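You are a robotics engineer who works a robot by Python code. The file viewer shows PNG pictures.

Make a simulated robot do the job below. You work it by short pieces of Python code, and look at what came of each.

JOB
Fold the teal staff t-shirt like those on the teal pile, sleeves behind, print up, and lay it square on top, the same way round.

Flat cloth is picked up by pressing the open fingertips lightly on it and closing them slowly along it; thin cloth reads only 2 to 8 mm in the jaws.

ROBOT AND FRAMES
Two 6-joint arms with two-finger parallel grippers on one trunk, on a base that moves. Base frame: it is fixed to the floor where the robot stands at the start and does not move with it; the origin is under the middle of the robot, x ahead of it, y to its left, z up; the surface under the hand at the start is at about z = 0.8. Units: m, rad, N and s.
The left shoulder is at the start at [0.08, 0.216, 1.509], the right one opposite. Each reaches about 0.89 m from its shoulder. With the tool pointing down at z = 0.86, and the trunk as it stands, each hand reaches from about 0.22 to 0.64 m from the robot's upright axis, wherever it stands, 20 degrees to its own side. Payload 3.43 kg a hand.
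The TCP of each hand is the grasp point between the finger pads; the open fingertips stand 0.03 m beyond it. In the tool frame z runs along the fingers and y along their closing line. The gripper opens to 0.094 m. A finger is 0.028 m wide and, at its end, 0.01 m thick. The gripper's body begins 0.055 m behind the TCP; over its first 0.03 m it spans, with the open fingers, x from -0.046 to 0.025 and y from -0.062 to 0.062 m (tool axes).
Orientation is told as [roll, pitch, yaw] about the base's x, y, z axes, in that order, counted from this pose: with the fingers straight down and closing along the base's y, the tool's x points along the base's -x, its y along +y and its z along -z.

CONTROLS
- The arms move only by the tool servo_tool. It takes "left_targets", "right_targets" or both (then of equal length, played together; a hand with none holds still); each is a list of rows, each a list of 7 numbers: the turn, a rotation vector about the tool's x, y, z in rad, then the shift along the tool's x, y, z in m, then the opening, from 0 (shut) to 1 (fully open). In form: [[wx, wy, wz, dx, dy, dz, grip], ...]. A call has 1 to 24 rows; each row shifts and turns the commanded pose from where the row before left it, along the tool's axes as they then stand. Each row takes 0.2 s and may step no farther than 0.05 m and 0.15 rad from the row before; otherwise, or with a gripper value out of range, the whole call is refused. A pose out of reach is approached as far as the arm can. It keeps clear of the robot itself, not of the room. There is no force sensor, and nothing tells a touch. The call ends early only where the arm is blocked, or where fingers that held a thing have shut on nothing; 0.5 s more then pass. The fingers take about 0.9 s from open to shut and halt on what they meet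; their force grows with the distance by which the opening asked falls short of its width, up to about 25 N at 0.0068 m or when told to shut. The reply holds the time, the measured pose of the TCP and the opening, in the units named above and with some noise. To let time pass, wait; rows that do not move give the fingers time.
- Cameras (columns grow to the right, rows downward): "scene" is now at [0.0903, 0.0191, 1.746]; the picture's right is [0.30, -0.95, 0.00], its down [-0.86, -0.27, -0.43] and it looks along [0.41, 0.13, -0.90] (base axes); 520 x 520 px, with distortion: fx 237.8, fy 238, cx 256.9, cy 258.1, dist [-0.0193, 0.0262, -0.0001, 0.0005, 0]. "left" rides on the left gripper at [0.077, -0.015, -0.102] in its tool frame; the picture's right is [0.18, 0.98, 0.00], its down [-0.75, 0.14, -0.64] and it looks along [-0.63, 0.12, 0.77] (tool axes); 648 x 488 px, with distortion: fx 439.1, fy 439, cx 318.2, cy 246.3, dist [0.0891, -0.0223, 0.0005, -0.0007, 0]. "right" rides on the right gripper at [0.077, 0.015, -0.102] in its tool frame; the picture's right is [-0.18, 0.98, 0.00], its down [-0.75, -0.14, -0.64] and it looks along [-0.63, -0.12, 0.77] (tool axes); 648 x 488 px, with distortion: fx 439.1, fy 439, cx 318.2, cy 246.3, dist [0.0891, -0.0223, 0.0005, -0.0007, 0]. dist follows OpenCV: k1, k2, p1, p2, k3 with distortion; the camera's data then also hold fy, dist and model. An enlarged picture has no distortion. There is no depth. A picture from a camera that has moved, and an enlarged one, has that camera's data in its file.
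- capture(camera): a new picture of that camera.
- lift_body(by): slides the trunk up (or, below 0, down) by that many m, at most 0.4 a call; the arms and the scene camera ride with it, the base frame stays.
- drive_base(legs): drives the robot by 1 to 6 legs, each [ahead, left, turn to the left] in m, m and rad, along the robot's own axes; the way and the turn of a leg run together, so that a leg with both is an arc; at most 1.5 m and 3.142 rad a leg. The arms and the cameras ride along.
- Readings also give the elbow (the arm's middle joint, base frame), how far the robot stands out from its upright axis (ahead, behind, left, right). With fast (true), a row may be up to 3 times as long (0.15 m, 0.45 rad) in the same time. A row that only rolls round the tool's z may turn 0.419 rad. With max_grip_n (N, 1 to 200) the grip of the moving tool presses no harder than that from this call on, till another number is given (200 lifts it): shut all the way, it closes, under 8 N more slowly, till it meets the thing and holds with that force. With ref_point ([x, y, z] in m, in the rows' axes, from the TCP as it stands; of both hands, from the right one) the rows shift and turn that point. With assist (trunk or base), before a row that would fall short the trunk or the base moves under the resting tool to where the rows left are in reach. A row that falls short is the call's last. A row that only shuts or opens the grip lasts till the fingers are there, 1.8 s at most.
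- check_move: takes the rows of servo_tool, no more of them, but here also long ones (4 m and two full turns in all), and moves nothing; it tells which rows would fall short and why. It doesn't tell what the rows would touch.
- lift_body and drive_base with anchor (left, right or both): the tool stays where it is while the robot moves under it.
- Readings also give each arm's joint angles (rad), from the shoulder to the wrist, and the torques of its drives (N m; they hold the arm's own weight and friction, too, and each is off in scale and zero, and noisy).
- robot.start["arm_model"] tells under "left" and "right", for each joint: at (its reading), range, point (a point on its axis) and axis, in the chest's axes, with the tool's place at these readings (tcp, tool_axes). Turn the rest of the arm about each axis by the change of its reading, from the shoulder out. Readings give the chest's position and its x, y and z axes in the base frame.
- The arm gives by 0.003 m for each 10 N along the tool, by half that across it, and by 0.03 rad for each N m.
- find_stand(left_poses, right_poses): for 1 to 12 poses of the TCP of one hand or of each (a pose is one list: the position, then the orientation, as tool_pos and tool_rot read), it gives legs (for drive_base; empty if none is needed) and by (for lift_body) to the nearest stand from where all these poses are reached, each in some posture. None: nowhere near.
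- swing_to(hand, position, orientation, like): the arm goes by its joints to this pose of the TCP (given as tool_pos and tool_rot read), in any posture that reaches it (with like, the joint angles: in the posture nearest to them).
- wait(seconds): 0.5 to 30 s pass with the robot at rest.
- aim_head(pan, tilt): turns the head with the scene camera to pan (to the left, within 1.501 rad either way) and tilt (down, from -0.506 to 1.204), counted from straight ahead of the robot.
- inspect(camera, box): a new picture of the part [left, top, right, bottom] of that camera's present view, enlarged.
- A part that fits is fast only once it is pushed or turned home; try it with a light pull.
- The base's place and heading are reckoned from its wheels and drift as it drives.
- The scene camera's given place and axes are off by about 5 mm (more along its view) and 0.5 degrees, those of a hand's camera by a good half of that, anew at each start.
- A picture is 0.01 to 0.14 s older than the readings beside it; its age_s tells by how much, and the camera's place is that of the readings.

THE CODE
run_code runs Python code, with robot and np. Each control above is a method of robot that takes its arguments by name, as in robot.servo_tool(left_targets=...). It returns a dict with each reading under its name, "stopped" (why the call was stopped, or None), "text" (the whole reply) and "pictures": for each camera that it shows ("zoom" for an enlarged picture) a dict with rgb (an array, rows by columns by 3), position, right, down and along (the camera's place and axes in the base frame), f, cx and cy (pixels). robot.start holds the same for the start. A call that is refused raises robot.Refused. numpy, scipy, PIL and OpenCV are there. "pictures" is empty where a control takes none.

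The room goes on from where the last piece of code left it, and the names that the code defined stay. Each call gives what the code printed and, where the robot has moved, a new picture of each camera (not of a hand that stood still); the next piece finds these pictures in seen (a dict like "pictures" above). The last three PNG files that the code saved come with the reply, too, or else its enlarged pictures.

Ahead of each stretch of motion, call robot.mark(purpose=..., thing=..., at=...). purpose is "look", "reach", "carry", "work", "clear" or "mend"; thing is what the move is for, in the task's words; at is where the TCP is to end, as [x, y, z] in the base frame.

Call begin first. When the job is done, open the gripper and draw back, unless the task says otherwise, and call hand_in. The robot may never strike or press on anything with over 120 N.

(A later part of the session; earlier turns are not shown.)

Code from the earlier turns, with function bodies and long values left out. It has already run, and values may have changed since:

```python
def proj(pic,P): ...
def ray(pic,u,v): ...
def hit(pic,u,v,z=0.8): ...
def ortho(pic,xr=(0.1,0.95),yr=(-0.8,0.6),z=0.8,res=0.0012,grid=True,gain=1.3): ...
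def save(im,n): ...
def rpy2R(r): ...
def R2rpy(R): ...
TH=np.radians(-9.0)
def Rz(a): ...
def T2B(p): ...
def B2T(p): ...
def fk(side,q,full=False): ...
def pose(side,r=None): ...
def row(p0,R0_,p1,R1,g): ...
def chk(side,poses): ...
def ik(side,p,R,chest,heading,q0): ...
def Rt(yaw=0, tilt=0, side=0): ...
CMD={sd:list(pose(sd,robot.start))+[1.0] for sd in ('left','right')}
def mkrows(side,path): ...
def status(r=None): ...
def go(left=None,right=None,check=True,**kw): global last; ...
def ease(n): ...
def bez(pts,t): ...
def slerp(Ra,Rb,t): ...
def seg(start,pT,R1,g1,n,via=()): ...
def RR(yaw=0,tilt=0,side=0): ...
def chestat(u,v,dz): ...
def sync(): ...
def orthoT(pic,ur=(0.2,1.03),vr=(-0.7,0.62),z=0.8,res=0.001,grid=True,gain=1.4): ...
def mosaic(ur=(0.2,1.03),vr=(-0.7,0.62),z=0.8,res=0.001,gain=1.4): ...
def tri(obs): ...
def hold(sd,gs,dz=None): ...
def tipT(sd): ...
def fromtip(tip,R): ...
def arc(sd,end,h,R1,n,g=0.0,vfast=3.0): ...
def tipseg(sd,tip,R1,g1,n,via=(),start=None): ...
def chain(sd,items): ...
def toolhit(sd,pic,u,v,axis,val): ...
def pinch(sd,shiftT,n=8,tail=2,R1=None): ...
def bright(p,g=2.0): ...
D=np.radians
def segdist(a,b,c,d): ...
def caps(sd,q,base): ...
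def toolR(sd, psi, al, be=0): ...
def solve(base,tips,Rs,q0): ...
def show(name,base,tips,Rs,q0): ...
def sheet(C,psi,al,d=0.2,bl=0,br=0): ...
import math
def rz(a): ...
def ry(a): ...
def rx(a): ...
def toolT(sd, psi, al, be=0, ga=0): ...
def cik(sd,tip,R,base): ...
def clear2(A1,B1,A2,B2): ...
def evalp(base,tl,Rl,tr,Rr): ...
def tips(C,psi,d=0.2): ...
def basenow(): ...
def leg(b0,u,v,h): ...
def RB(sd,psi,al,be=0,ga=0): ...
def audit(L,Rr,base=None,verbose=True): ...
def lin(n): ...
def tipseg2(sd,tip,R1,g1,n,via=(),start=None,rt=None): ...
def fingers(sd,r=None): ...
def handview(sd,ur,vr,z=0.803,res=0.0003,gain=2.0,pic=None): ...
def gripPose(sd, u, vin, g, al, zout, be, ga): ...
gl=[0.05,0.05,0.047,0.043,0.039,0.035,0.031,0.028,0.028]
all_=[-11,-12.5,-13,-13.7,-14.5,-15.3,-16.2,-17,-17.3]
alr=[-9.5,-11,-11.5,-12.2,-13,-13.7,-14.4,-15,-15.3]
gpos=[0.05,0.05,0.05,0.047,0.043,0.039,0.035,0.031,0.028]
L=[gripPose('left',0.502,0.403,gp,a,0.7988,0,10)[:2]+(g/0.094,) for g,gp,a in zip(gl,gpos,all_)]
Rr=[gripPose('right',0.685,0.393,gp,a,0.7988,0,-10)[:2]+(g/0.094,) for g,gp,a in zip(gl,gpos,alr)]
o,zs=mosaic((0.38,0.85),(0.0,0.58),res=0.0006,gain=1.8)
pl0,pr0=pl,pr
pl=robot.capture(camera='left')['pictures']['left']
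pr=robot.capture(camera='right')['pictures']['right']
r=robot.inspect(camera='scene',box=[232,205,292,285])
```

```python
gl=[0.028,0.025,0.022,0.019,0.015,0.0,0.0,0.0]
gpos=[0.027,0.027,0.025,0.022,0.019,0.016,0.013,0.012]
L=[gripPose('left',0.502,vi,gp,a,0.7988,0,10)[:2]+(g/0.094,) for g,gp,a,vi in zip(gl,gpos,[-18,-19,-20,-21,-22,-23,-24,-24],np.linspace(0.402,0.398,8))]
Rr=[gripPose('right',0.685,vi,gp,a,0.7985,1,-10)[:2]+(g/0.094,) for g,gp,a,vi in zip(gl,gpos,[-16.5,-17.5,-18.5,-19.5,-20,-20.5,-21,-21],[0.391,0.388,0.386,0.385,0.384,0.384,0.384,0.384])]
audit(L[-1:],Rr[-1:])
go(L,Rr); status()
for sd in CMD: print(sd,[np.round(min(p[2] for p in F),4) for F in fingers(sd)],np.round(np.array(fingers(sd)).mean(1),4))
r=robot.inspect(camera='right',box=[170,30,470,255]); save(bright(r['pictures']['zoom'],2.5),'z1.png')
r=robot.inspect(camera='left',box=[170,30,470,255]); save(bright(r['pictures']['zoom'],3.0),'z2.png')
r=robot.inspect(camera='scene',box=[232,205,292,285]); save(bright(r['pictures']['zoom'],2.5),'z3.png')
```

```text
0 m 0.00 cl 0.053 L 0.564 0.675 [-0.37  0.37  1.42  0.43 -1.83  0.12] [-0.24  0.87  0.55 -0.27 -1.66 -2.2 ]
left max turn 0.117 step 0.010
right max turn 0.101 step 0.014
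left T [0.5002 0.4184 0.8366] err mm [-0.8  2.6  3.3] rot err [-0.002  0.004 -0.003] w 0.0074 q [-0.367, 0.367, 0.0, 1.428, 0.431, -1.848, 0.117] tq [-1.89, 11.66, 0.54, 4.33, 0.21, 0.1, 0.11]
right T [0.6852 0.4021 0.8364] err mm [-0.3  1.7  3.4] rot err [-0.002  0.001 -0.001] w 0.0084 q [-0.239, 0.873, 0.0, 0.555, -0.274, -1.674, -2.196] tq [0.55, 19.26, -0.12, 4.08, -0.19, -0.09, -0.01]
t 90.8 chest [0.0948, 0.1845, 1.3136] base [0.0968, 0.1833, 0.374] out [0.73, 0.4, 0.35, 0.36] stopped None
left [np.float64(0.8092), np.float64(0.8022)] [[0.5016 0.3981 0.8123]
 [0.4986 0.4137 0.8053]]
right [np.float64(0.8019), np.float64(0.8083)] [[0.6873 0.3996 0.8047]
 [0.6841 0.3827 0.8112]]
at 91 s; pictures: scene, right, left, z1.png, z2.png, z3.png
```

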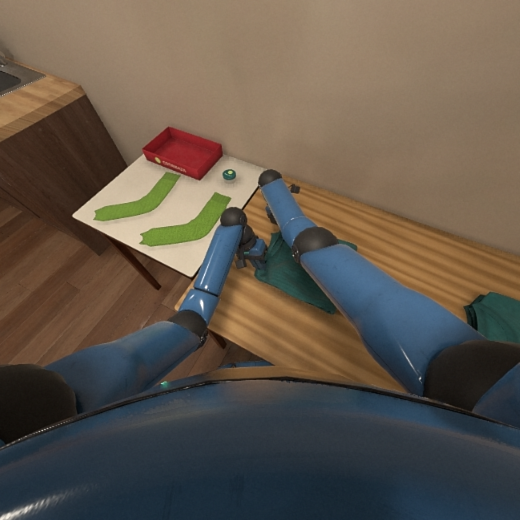

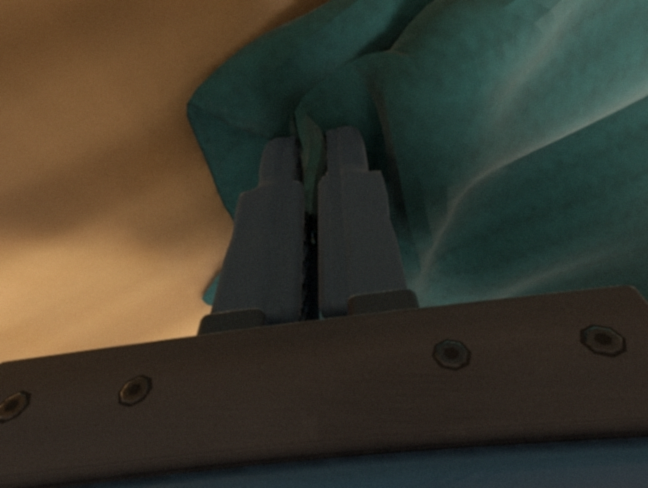

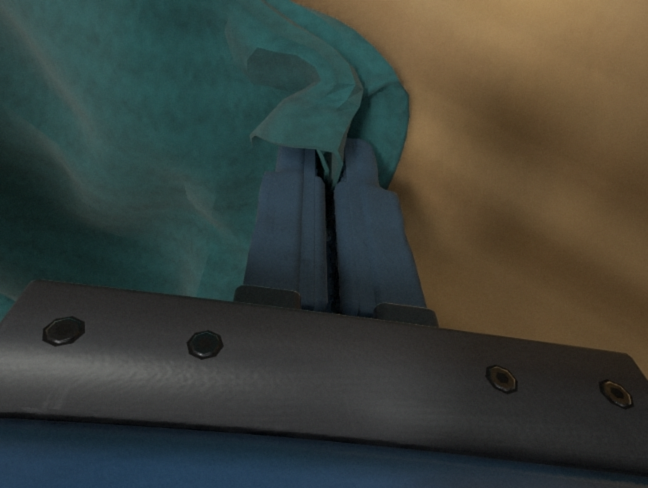

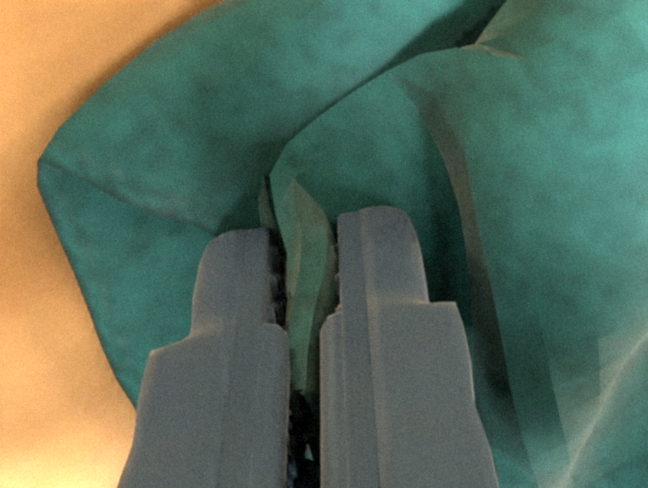

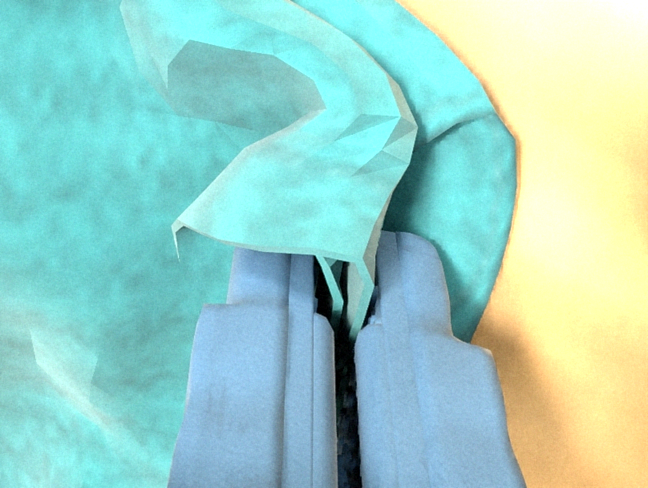

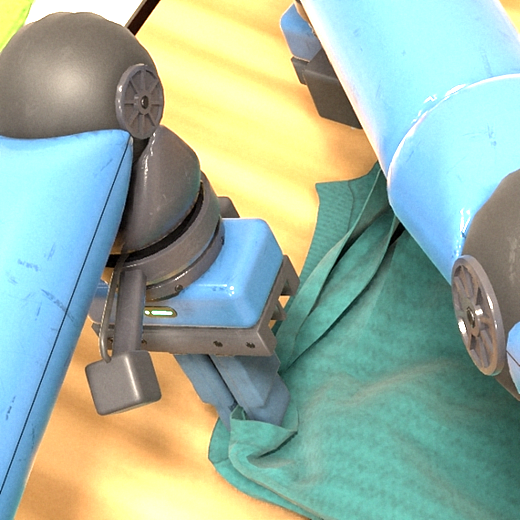

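```python
robot.mark(purpose='carry',thing='folded t-shirt to the teal pile',at=list(T2B([0.61,-0.28,0.89])))
print(tipT('left'),tipT('right'))
a=tipT('left'); b=tipT('right')
go(tipseg('left',(a[0],a[1]-0.012,0.852),RB('left',90,-14,5,10),0,6,via=[(a[0],a[1],0.83)]),tipseg('right',(b[0],b[1]-0.012,0.852),RB('right',90,-10,4,-10),0,6,via=[(b[0],b[1],0.83)])); status()
r=robot.inspect(camera='scene',box=[225,195,305,295]); save(bright(r['pictures']['zoom'],2.5),'z3.png')
```

```text
[0.50095811 0.40360137 0.80585338] [0.686033   0.38970206 0.8049639 ]
left T [0.4971 0.3995 0.88  ] err mm [-1.2  0.7 -1. ] rot err [ 0.003  0.008 -0.005] w 0.0067 q [-0.475, 0.325, 0.0, 1.669, 0.262, -1.916, 0.223] tq [0.13, 15.65, 0.45, 6.43, 0.47, 0.21, 0.01]
right T [0.6839 0.3826 0.8817] err mm [-0.1 -0.3  0.2] rot err [-0.007  0.002 -0.003] w 0.0079 q [-0.183, 0.637, 0.0, 1.171, -0.19, -1.869, -2.307] tq [-0.32, 21.32, -0.05, 5.42, -0.19, 0.06, -0.12]
t 93.1 chest [0.0963, 0.1838, 1.3135] base [0.0968, 0.1833, 0.374] out [0.7, 0.4, 0.35, 0.36] stopped None
at 93 s; pictures: scene, right, left, z3.png
```

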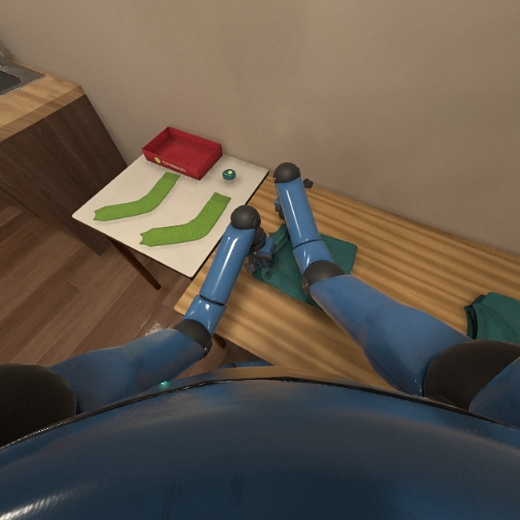

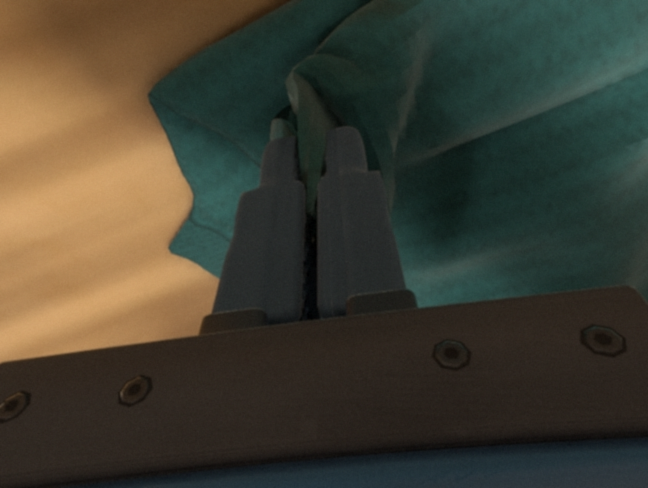

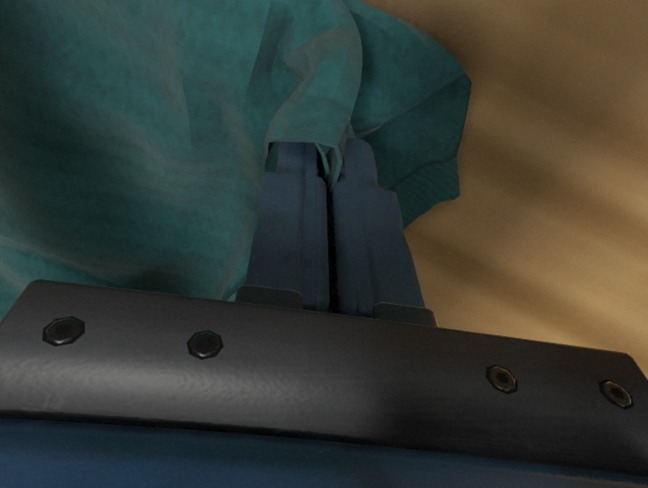

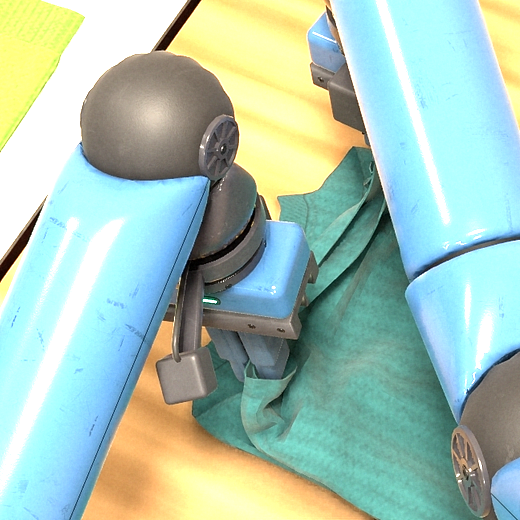

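```python
pl=robot.capture(camera='left')['pictures']['left']; pr=robot.capture(camera='right')['pictures']['right']
save(np.hstack([handview('left',(0.45,0.77),(0.30,0.49),pic=pl,res=0.0004,gain=2.5),handview('right',(0.45,0.77),(0.30,0.49),pic=pr,res=0.0004,gain=2.5)]),'o1.png')
o,zs=mosaic((0.38,0.85),(0.0,0.58),res=0.0006,gain=1.8); save(o,'o2.png')
```

```text
at 93 s; pictures: o1.png, o2.png
```

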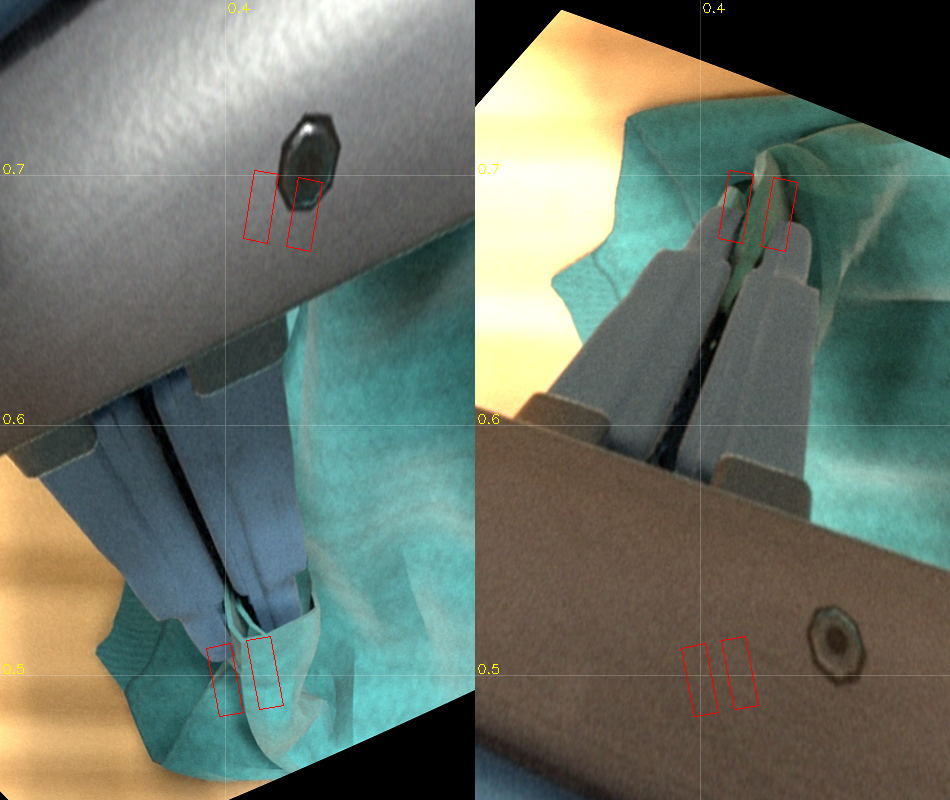

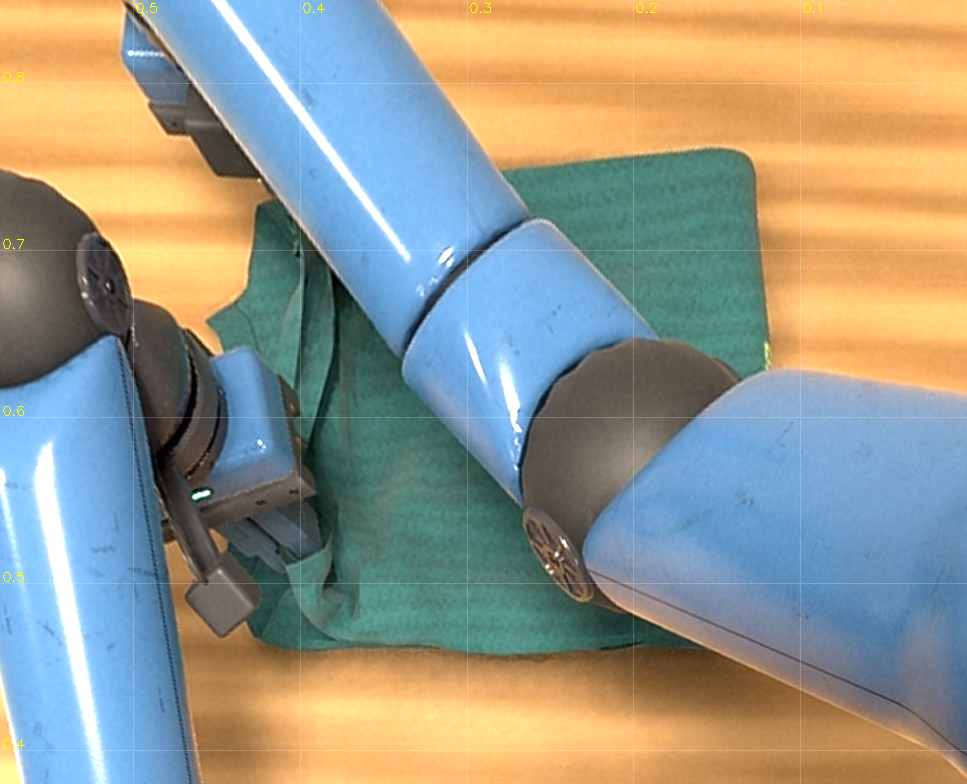

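```python
robot.mark(purpose='mend',thing='grip the shoulders of the t-shirt anew, with all layers',at=list(T2B([0.695,0.40,0.835])))
def blend(a,b,n,gs=None):
    out=[]
    for i,t in enumerate(ease(n)):
        out.append((a[0]+(b[0]-a[0])*t,slerp(a[1],b[1],t),a[2]+(b[2]-a[2])*t if gs is None else gs[i]))
    return out
GL=0.084; GR=0.080
A1=gripPose('left',0.502,0.392,0.007,-9,0.828,0,10)[:2]+(0.0,); B1=gripPose('right',0.690,0.380,0.008,-8,0.828,0,-6)[:2]+(0.0,)
A2=gripPose('left',0.502,0.367,GL,-5.5,0.820,0,10); B2=gripPose('right',0.692,0.357,GR,-5.5,0.820,0,-6)
A3=gripPose('left',0.502,0.367,GL,-5.5,0.7975,0,10); B3=gripPose('right',0.692,0.357,GR,-5.5,0.7975,0,-6)
L=blend(CMD['left'],A1,3)+blend(A1,A2,6)+blend(A2,A3,5)
Rr=blend(CMD['right'],B1,3)+blend(B1,B2,6)+blend(B2,B3,5)
go(L,Rr); status()
def fing():
    for sd in CMD: print(sd,[np.round(min(p[2] for p in F),4) for F in fingers(sd)],np.round(np.array(fingers(sd)).mean(1),4).tolist())
fing()
def hv():
    pl=robot.capture(camera='left')['pictures']['left']; pr=robot.capture(camera='right')['pictures']['right']
    save(np.hstack([handview('left',(0.45,0.77),(0.30,0.49),pic=pl,res=0.0004,gain=2.5),handview('right',(0.45,0.77),(0.30,0.49),pic=pr,res=0.0004,gain=2.5)]),'o1.png')
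hv()
```

```text
left T [0.4943 0.4121 0.8369] err mm [-0.4  1.   4.1] rot err [-0.015  0.002 -0.006] w 0.0842 q [-0.504, 0.337, 0.0, 1.527, 0.117, -1.868, 0.178] tq [-1.13, 10.05, 0.6, 3.42, -0.41, 0.02, 0.14]
right T [0.6953 0.3996 0.8354] err mm [-0.9  0.1  2.8] rot err [-0.005  0.004  0.002] w 0.0803 q [-0.155, 0.716, 0.0, 0.89, -0.077, -1.674, -2.36] tq [-0.5, 19.39, 0.0, 4.54, 0.03, 0.05, 0.02]
t 96.6 chest [0.0949, 0.1838, 1.3137] base [0.0968, 0.1833, 0.374] out [0.73, 0.4, 0.35, 0.36] stopped None
left [np.float64(0.8109), np.float64(0.8006)] [[0.5022, 0.3626, 0.8118], [0.4864, 0.4549, 0.8014]]
right [np.float64(0.7999), np.float64(0.809)] [[0.6998, 0.4412, 0.8005], [0.6905, 0.3518, 0.8096]]
at 97 s; pictures: scene, right, left, o1.png
```

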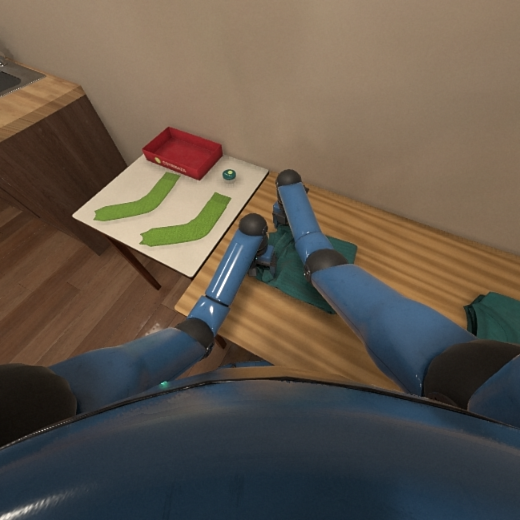

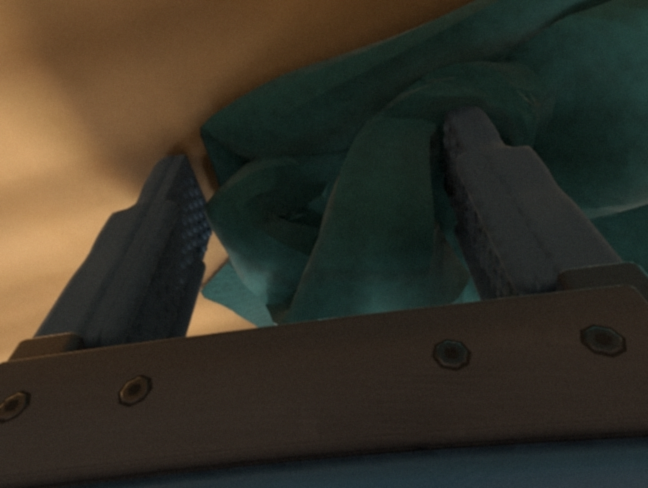

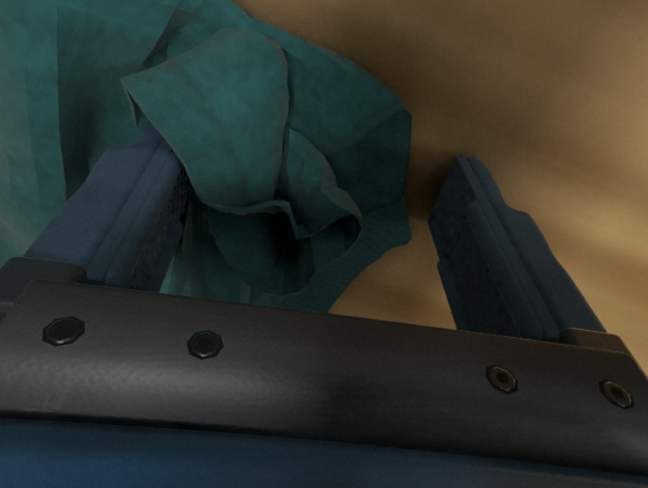

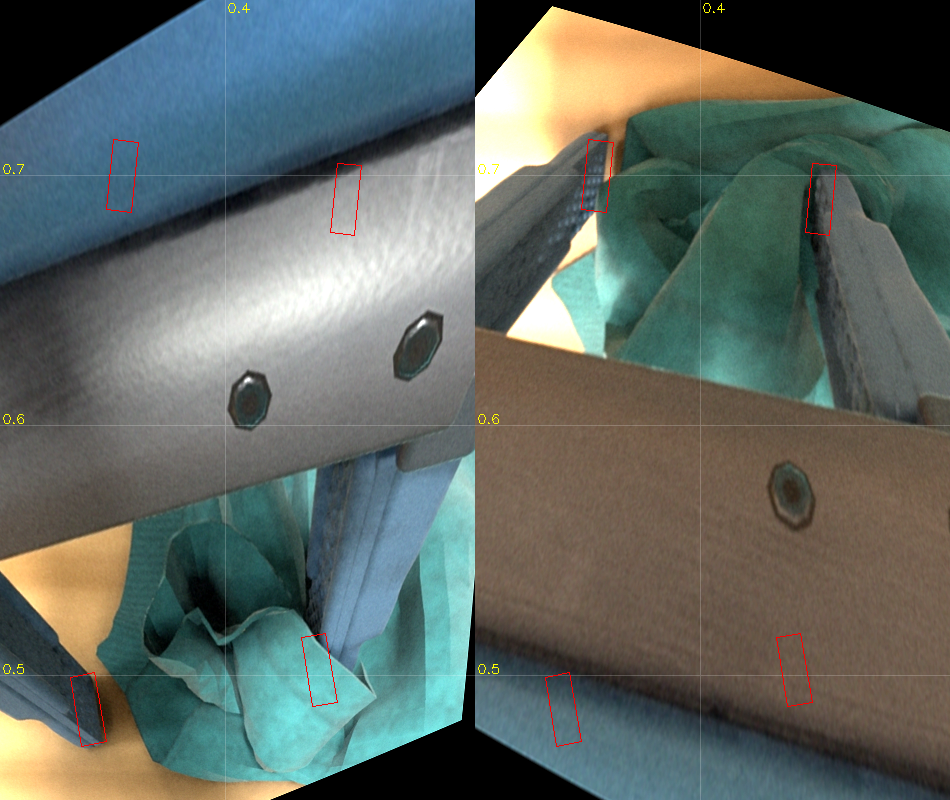

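```python
def tiltfor(dz,g): return -math.degrees(math.asin(dz/(g+0.008)))
def closing(sd,u,vin0,vin1,g0,g1,dz,zout,ga,n,pre=2,be=0):
    gs=[g0]*pre+list(np.linspace(g0,g1,n+1)[1:])+[g1]
    gp=[g0]+gs[:-1]
    out=[]
    for i,(g,p) in enumerate(zip(gs,gp)):
        s=(g0-p)/(g0-g1); ge=(g+p)/2
        P=gripPose(sd,u,vin0+(vin1-vin0)*s,p,tiltfor(dz,ge),zout+1e-4*(i%2),be,ga); out.append(P[:2]+(g/0.094,))
    return out
L=closing('left',0.502,0.367,0.370,GL,0.052,0.0132,0.7965,10,8)
Rr=closing('right',0.692,0.357,0.360,GR,0.052,0.0120,0.7968,-6,8)
go(L,Rr); status(); fing(); hv()
r=robot.inspect(camera='scene',box=[225,195,305,295]); save(bright(r['pictures']['zoom'],2.5),'z3.png')
```

```text
left T [0.4958 0.4049 0.8373] err mm [-1.7  3.3  3.1] rot err [0.011 0.002 0.002] w 0.0515 q [-0.478, 0.342, 0.0, 1.511, 0.22, -1.861, 0.188] tq [-2.0, 12.37, 0.46, 4.71, 0.82, 0.2, 0.09]
right T [0.6936 0.3933 0.836 ] err mm [-1.1  1.9  2.3] rot err [0.005 0.004 0.001] w 0.0508 q [-0.173, 0.747, 0.0, 0.827, -0.147, -1.705, -2.347] tq [0.98, 18.06, -0.34, 4.86, -0.28, -0.34, -0.08]
t 102.6 chest [0.0952, 0.1847, 1.3135] base [0.0968, 0.1834, 0.374] out [0.73, 0.4, 0.35, 0.36] stopped None
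left [np.float64(0.8122), np.float64(0.7995)] [[0.5011, 0.3689, 0.8138], [0.4902, 0.4281, 0.8011]]
right [np.float64(0.799), np.float64(0.8108)] [[0.6966, 0.417, 0.8002], [0.6904, 0.3577, 0.812]]
at 103 s; pictures: scene, right, left, o1.png, z3.png
```

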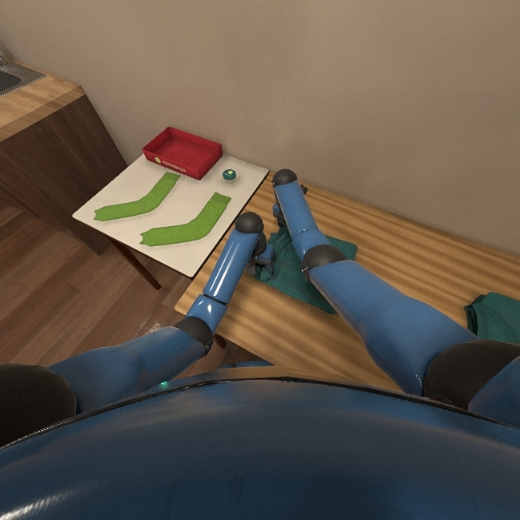

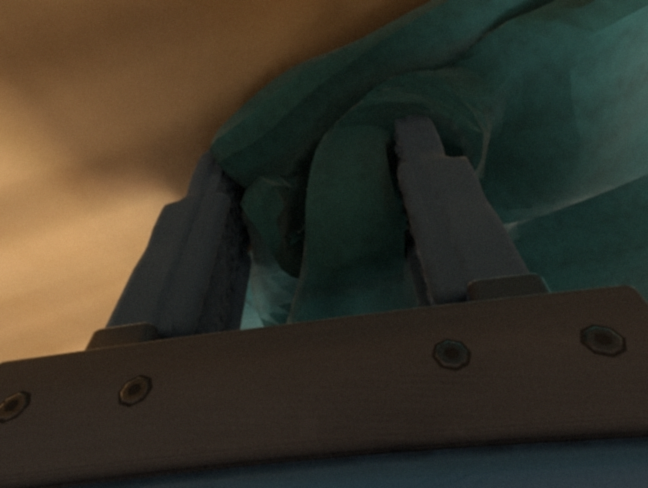

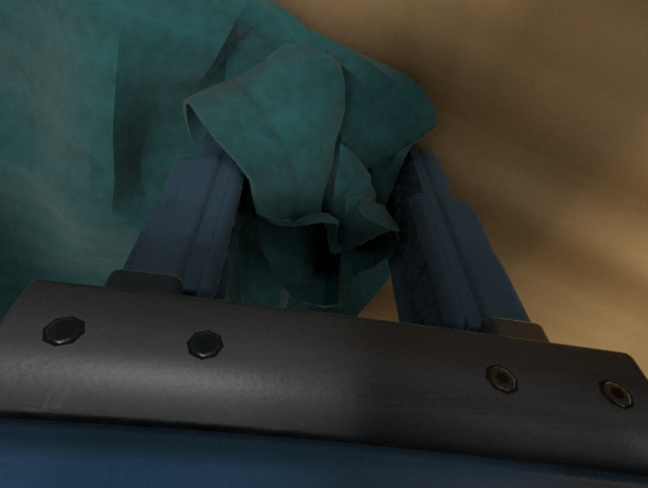

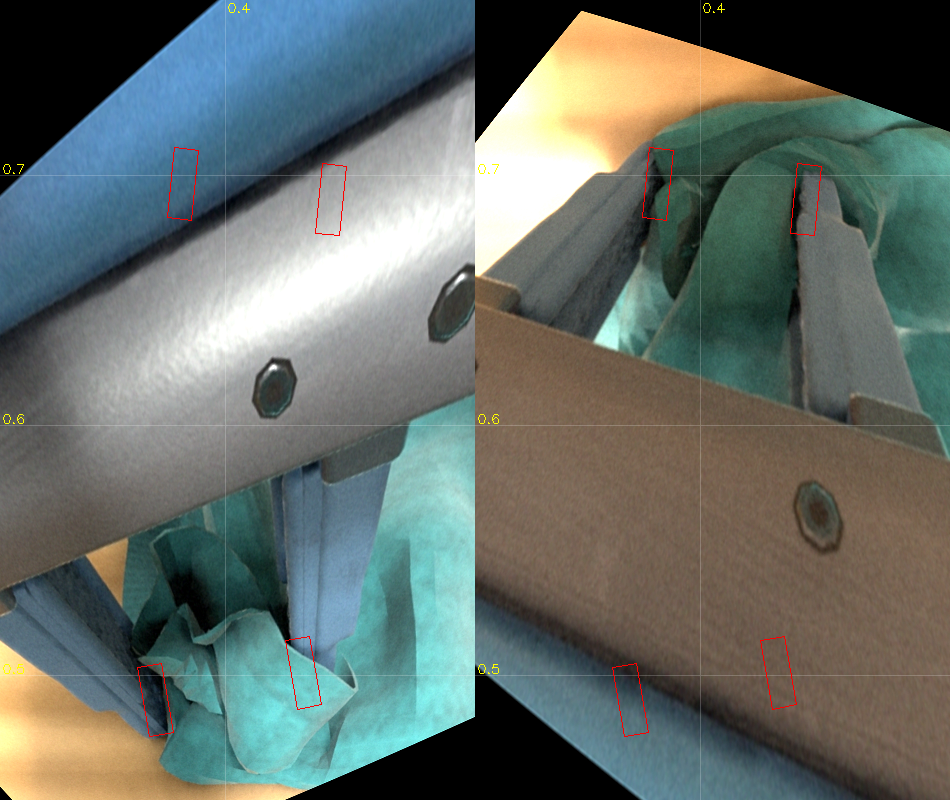

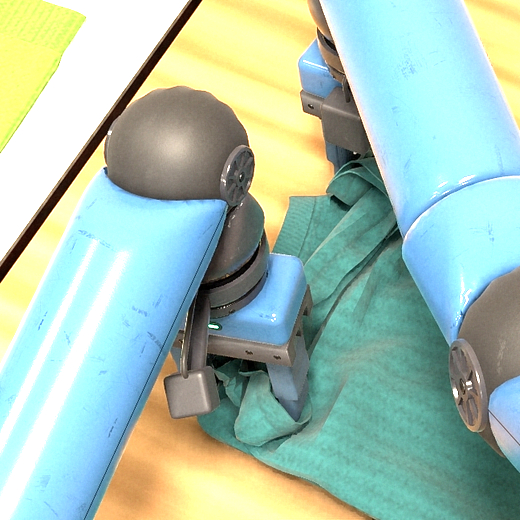

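```python
L=closing('left',0.502,0.370,0.372,0.052,0.020,0.0124,0.7965,10,8,pre=0)
Rr=closing('right',0.692,0.360,0.362,0.052,0.020,0.0113,0.7968,-6,8,pre=0)
L+=[gripPose('left',0.502,0.372,g,-27,z,0,10)[:2]+(0.0,) for g,z in ((0.018,0.797),(0.016,0.7975),(0.015,0.798))]
Rr+=[gripPose('right',0.692,0.362,g,-24.5,z,0,-6)[:2]+(0.0,) for g,z in ((0.018,0.7972),(0.016,0.7977),(0.015,0.798))]
audit(L[-1:],Rr[-1:])
go(L,Rr); status(); fing(); hv()
r=robot.inspect(camera='scene',box=[225,195,305,295]); save(bright(r['pictures']['zoom'],2.5),'z3.png')
```

```text
0 m -0.02 cl 0.057 L 0.565 0.679 [-0.4   0.36  1.42  0.48 -1.81  0.15] [-0.21  0.91  0.46 -0.31 -1.66 -2.27]
left max turn 0.249 step 0.010
right max turn 0.226 step 0.010
left T [0.4995 0.3945 0.8368] err mm [-1.2  2.1  3.6] rot err [-0.003  0.005 -0.003] w 0.013 q [-0.394, 0.358, 0.0, 1.428, 0.487, -1.829, 0.155] tq [-1.18, 11.04, 0.52, 4.31, 0.01, -0.25, 0.13]
right T [0.6918 0.3824 0.8364] err mm [-1.   1.   3.6] rot err [-0.004  0.    -0.002] w 0.012 q [-0.218, 0.908, 0.0, 0.469, -0.312, -1.676, -2.272] tq [1.14, 18.49, -0.25, 3.14, -0.22, 0.12, -0.1]
t 105.6 chest [0.0944, 0.1842, 1.3136] base [0.0968, 0.1833, 0.374] out [0.74, 0.4, 0.35, 0.36] stopped None
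left [np.float64(0.8114), np.float64(0.8011)] [[0.5014, 0.3705, 0.8148], [0.4974, 0.3906, 0.8045]]
right [np.float64(0.8014), np.float64(0.8106)] [[0.6929, 0.3796, 0.8041], [0.6906, 0.3597, 0.8133]]
at 106 s; pictures: scene, right, left, o1.png, z3.png
```

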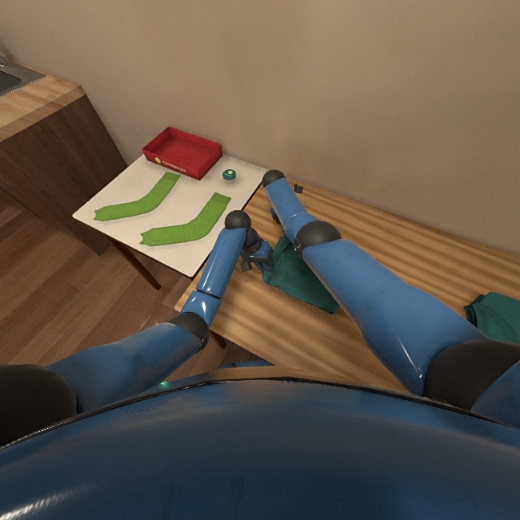

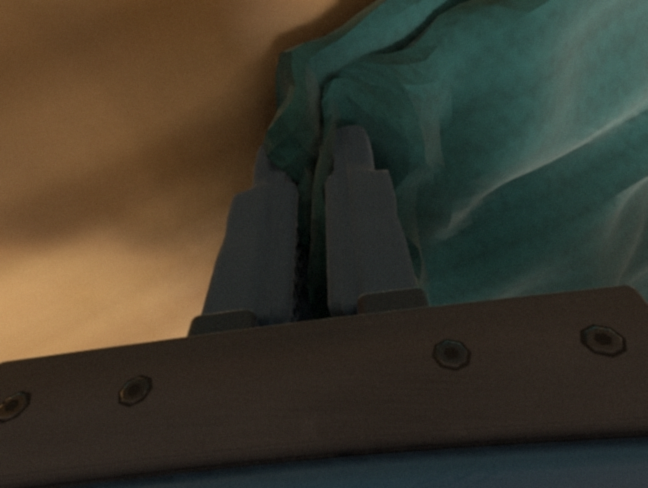

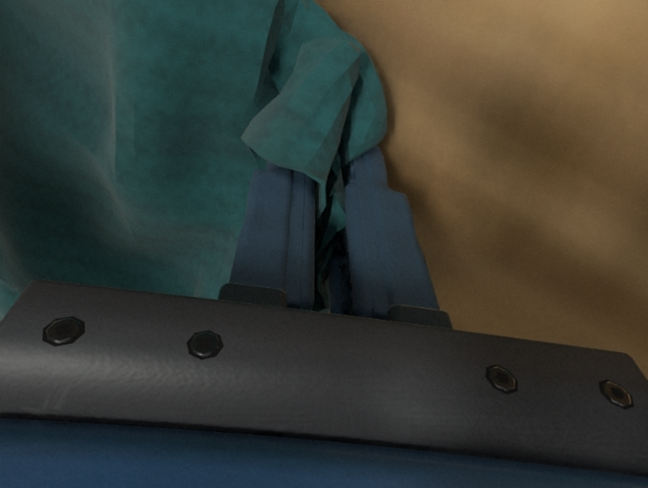

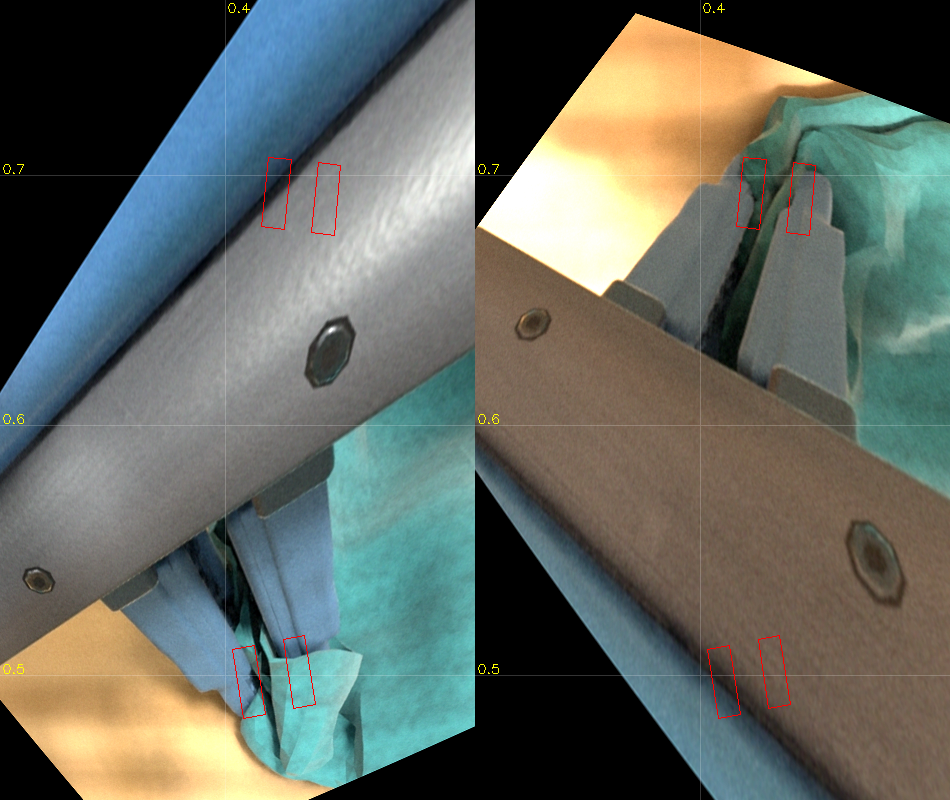

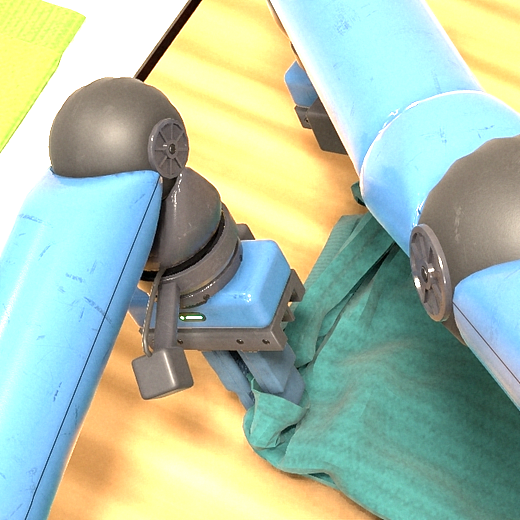

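```python
DS=0.192
def best_tilts(base,C,psi,als,bes,pref=None,ga=(10,-6),need=0.08):
    tl,tr=tips(C,psi,DS); cand={}
    for sd,t,g in (('left',tl,ga[0]),('right',tr,ga[1])):
        c=[]
        for al in als:
            for be in bes:
                R=toolT(sd,psi,al,be,g); q,L,A,B=cik(sd,t,R,base)
                m=min((0.675-L)*5,1.98+q[5],2.95-abs(q[6]),2.5-q[3],(1.0+q[0]) )
                cost=abs(be)*1.0+abs(al-(pref if pref is not None else 0))*0.3+600*max(0,need-m)
                c.append((cost,m,al,be,A,B))
        c.sort(key=lambda x:x[0]); cand[sd]=c[:25]
    best=None
    for a in cand['left']:
        for b in cand['right']:
            cl=clear2(a[4],a[5],b[4],b[5]); cost=a[0]+b[0]+3000*max(0,0.03-cl)
            if best is None or cost<best[0]: best=(round(cost,1),round(min(a[1],b[1]),2),round(cl,3),(a[2],a[3]),(b[2],b[3]))
    return best
b=basenow(); als=range(-20,80,10); bes=range(-40,50,10)
for z,v in ((0.88,0.36),(0.93,0.34),(0.97,0.33)): print(z,best_tilts(b,(0.596,v,z),90,als,bes))
for dz in (-0.06,0.0):
  b2=(b[0],b[1],b[2],dz); print(dz)
  for C,psi in (((0.596,0.33,0.97+0.195+dz),90),((0.59,0.35,1.15),70),((0.58,0.38,1.17),45),((0.57,0.41,1.175),20),((0.57,0.42,1.175),-12)): print(C,psi,best_tilts(b2,C,psi,als,bes,30))
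for bb in ((0.066,0.05,-48,-0.06),(0.066,0.0,-45,-0.06),(0.066,-0.04,-42,-0.06),(0.066,0.0,-45,-0.10),(0.066,0.0,-45,0.0)):
    base=(bb[0],bb[1],D(bb[2]),bb[3]); print(bb)
    for C,als_,pf in (((0.612,-0.59,1.135),range(20,80,10),45),((0.612,-0.46,1.0),range(20,80,10),45),((0.612,-0.34,0.875),(30,40,50),45),((0.612,-0.25,0.875),(20,30,40,50),45)): print('  ',C,best_tilts(base,C,-90,als_,range(-30,20,10),pf))
```

```text
0.88 (19.0, np.float64(0.1), np.float64(0.072), (-20, 10), (10, 0))
0.93 (32.0, np.float64(0.09), np.float64(0.088), (-10, 20), (30, 0))
0.97 (42.0, np.float64(0.11), np.float64(0.093), (0, 30), (40, 0))
-0.06
(0.596, 0.33, 1.105) 90 (39.0, np.float64(0.1), np.float64(0.076), (10, 30), (40, 0))
(0.59, 0.35, 1.15) 70 (np.float64(28.7), np.float64(0.08), np.float64(0.09), (40, 20), (40, 0))
(0.58, 0.38, 1.17) 45 (9.0, np.float64(0.11), np.float64(0.084), (50, 0), (40, 0))
(0.57, 0.41, 1.175) 20 (15.0, np.float64(0.08), np.float64(0.088), (40, 0), (70, 0))
(0.57, 0.42, 1.175) -12 (12.0, np.float64(0.13), np.float64(0.057), (40, 0), (60, 0))
0.0
(0.596, 0.33, 1.165) 90 (39.0, np.float64(0.1), np.float64(0.076), (10, 30), (40, 0))
(0.59, 0.35, 1.15) 70 (20.0, np.float64(0.11), np.float64(0.085), (30, 20), (30, 0))
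(0.58, 0.38, 1.17) 45 (3.0, np.float64(0.1), np.float64(0.084), (40, 0), (30, 0))
(0.57, 0.41, 1.175) 20 (3.0, np.float64(0.13), np.float64(0.084), (30, 0), (40, 0))
(0.57, 0.42, 1.175) -12 (6.0, np.float64(0.1), np.float64(0.054), (30, 0), (50, 0))
(0.066, 0.05, -48, -0.06)
   (0.612, -0.59, 1.135) (54.5, 0.04, np.float64(0.044), (70, -20), (40, 0))
   (0.612, -0.46, 1.0) (13.0, 0.16, np.float64(0.037), (50, -10), (40, 0))
   (0.612, -0.34, 0.875) (23.0, 0.12, np.float64(0.037), (40, -10), (40, -10))
   (0.612, -0.25, 0.875) (9.9, 0.08, np.float64(0.06), (40, 0), (20, 0))
(0.066, 0.0, -45, -0.06)
   (0.612, -0.59, 1.135) (16.0, 0.1, np.float64(0.068), (60, -10), (40, 0))
   (0.612, -0.46, 1.0) (3.0, 0.12, np.float64(0.038), (40, 0), (40, 0))
   (0.612, -0.34, 0.875) (8.1, 0.08, np.float64(0.041), (40, 0), (30, 0))
   (0.612, -0.25, 0.875) (9.0, 0.12, np.float64(0.05), (40, 0), (20, 0))
(0.066, -0.04, -42, -0.06)
   (0.612, -0.59, 1.135) (10.4, 0.07, np.float64(0.064), (60, 0), (50, 0))
   (0.612, -0.46, 1.0) (3.0, 0.19, np.float64(0.031), (40, 0), (40, 0))
   (0.612, -0.34, 0.875) (6.0, 0.12, np.float64(0.033), (40, 0), (30, 0))
   (0.612, -0.25, 0.875) (9.0, np.float64(0.11), np.float64(0.041), (40, 0), (20, 0))
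(0.066, 0.0, -45, -0.1)
   (0.612, -0.59, 1.135) (13.0, 0.1, np.float64(0.048), (50, -10), (40, 0))
   (0.612, -0.46, 1.0) (3.0, 0.2, np.float64(0.037), (40, 0), (40, 0))
   (0.612, -0.34, 0.875) (np.float64(5.1), 0.12, np.float64(0.029), (50, 0), (40, 0))
   (0.612, -0.25, 0.875) (np.float64(8.5), np.float64(0.08), np.float64(0.037), (50, 0), (30, 0))
(0.066, 0.0, -45, 0.0)
   (0.612, -0.59, 1.135) (35.6, 0.06, np.float64(0.037), (60, -20), (40, 0))
   (0.612, -0.46, 1.0) (13.0, 0.11, np.float64(0.031), (50, -10), (40, 0))
   (0.612, -0.34, 0.875) (43.0, 0.09, np.float64(0.046), (40, -20), (40, -20))
   (0.612, -0.25, 0.875) (np.float64(22.0), np.float64(0.08), np.float64(0.074), (40, 0), (20, -10))
at 106 s; pictures: none, as the robot has not moved
```

```python
robot.mark(purpose='carry',thing='folded t-shirt to the teal pile',at=list(T2B([0.61,-0.32,0.90])))
L=tipseg2('left',(0.500,0.325,0.975),RB('left',90,2,31,10),0,14,via=[(0.500,0.37,0.88)])
Rr=tipseg2('right',(0.692,0.318,0.975),RB('right',90,40,2,-6),0,14,via=[(0.692,0.36,0.88)])
audit(L,Rr)
go(L,Rr); status()
r=robot.inspect(camera='scene',box=[235,185,375,325]); save(bright(r['pictures']['zoom'],2.2),'z3.png')
```

```text
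0 m 0.06 cl 0.061 L 0.552 0.662 [-0.42  0.33  1.48  0.45 -1.81  0.17] [-0.19  0.8   0.72 -0.26 -1.74 -2.33]
1 m 0.15 cl 0.064 L 0.538 0.645 [-0.43  0.31  1.55  0.42 -1.8   0.18] [-0.17  0.72  0.9  -0.21 -1.79 -2.36]
2 m 0.16 cl 0.061 L 0.523 0.627 [-0.45  0.29  1.62  0.38 -1.8   0.2 ] [-0.14  0.67  1.04 -0.15 -1.82 -2.39]
3 m 0.13 cl 0.060 L 0.508 0.609 [-0.47  0.27  1.69  0.35 -1.81  0.22] [-0.11  0.63  1.17 -0.09 -1.85 -2.41]
4 m 0.11 cl 0.060 L 0.493 0.591 [-0.5   0.26  1.75  0.31 -1.81  0.24] [-0.08  0.59  1.28 -0.03 -1.87 -2.43]
5 m 0.09 cl 0.061 L 0.477 0.573 [-0.53  0.25  1.82  0.27 -1.82  0.26] [-0.05  0.56  1.38  0.04 -1.89 -2.44]
6 m 0.07 cl 0.062 L 0.463 0.556 [-0.56  0.24  1.88  0.22 -1.83  0.28] [-0.01  0.53  1.46  0.11 -1.91 -2.45]
7 m 0.06 cl 0.064 L 0.449 0.540 [-0.59  0.24  1.93  0.17 -1.85  0.3 ] [ 0.03  0.51  1.54  0.19 -1.92 -2.45]
8 m 0.05 cl 0.067 L 0.436 0.526 [-0.63  0.24  1.98  0.12 -1.86  0.32] [ 0.07  0.49  1.61  0.27 -1.93 -2.45]
9 m 0.04 cl 0.071 L 0.425 0.513 [-0.67  0.25  2.02  0.06 -1.87  0.33] [ 0.11  0.48  1.67  0.36 -1.94 -2.44]
10 m 0.05 cl 0.076 L 0.415 0.502 [-0.71  0.25  2.06  0.   -1.88  0.34] [ 0.15  0.46  1.71  0.44 -1.93 -2.44]
11 m 0.06 cl 0.081 L 0.407 0.494 [-0.74  0.25  2.09 -0.06 -1.88  0.35] [ 0.2   0.45  1.75  0.53 -1.92 -2.44]
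12 m 0.08 cl 0.086 L 0.400 0.487 [-0.78  0.25  2.12 -0.12 -1.87  0.35] [ 0.24  0.43  1.78  0.61 -1.9  -2.44]
13 m 0.11 cl 0.091 L 0.395 0.483 [-0.82  0.25  2.13 -0.18 -1.86  0.35] [ 0.27  0.41  1.79  0.7  -1.87 -2.44]
left max turn 0.053 step 0.017
right max turn 0.080 step 0.017
left T [0.485  0.3243 1.0003] err mm [ 0.5  0.2 -0.4] rot err [ 0.002  0.01  -0.003] w 0.0109 q [-0.817, 0.25, 0.0, 2.136, -0.18, -1.874, 0.349] tq [0.04, 13.06, 0.43, 6.18, -0.03, 0.55, 0.06]
right T [0.6906 0.2987 0.9978] err mm [-0.4 -0.  -0.2] rot err [-0.002  0.004 -0.004] w 0.011 q [0.271, 0.407, 0.0, 1.805, 0.693, -1.876, -2.429] tq [-0.14, 16.7, -0.12, 5.37, 0.38, 0.51, -0.02]
t 108.9 chest [0.0964, 0.1835, 1.3135] base [0.0968, 0.1832, 0.374] out [0.63, 0.4, 0.35, 0.39] stopped None
at 109 s; pictures: scene, right, left, z3.png
```

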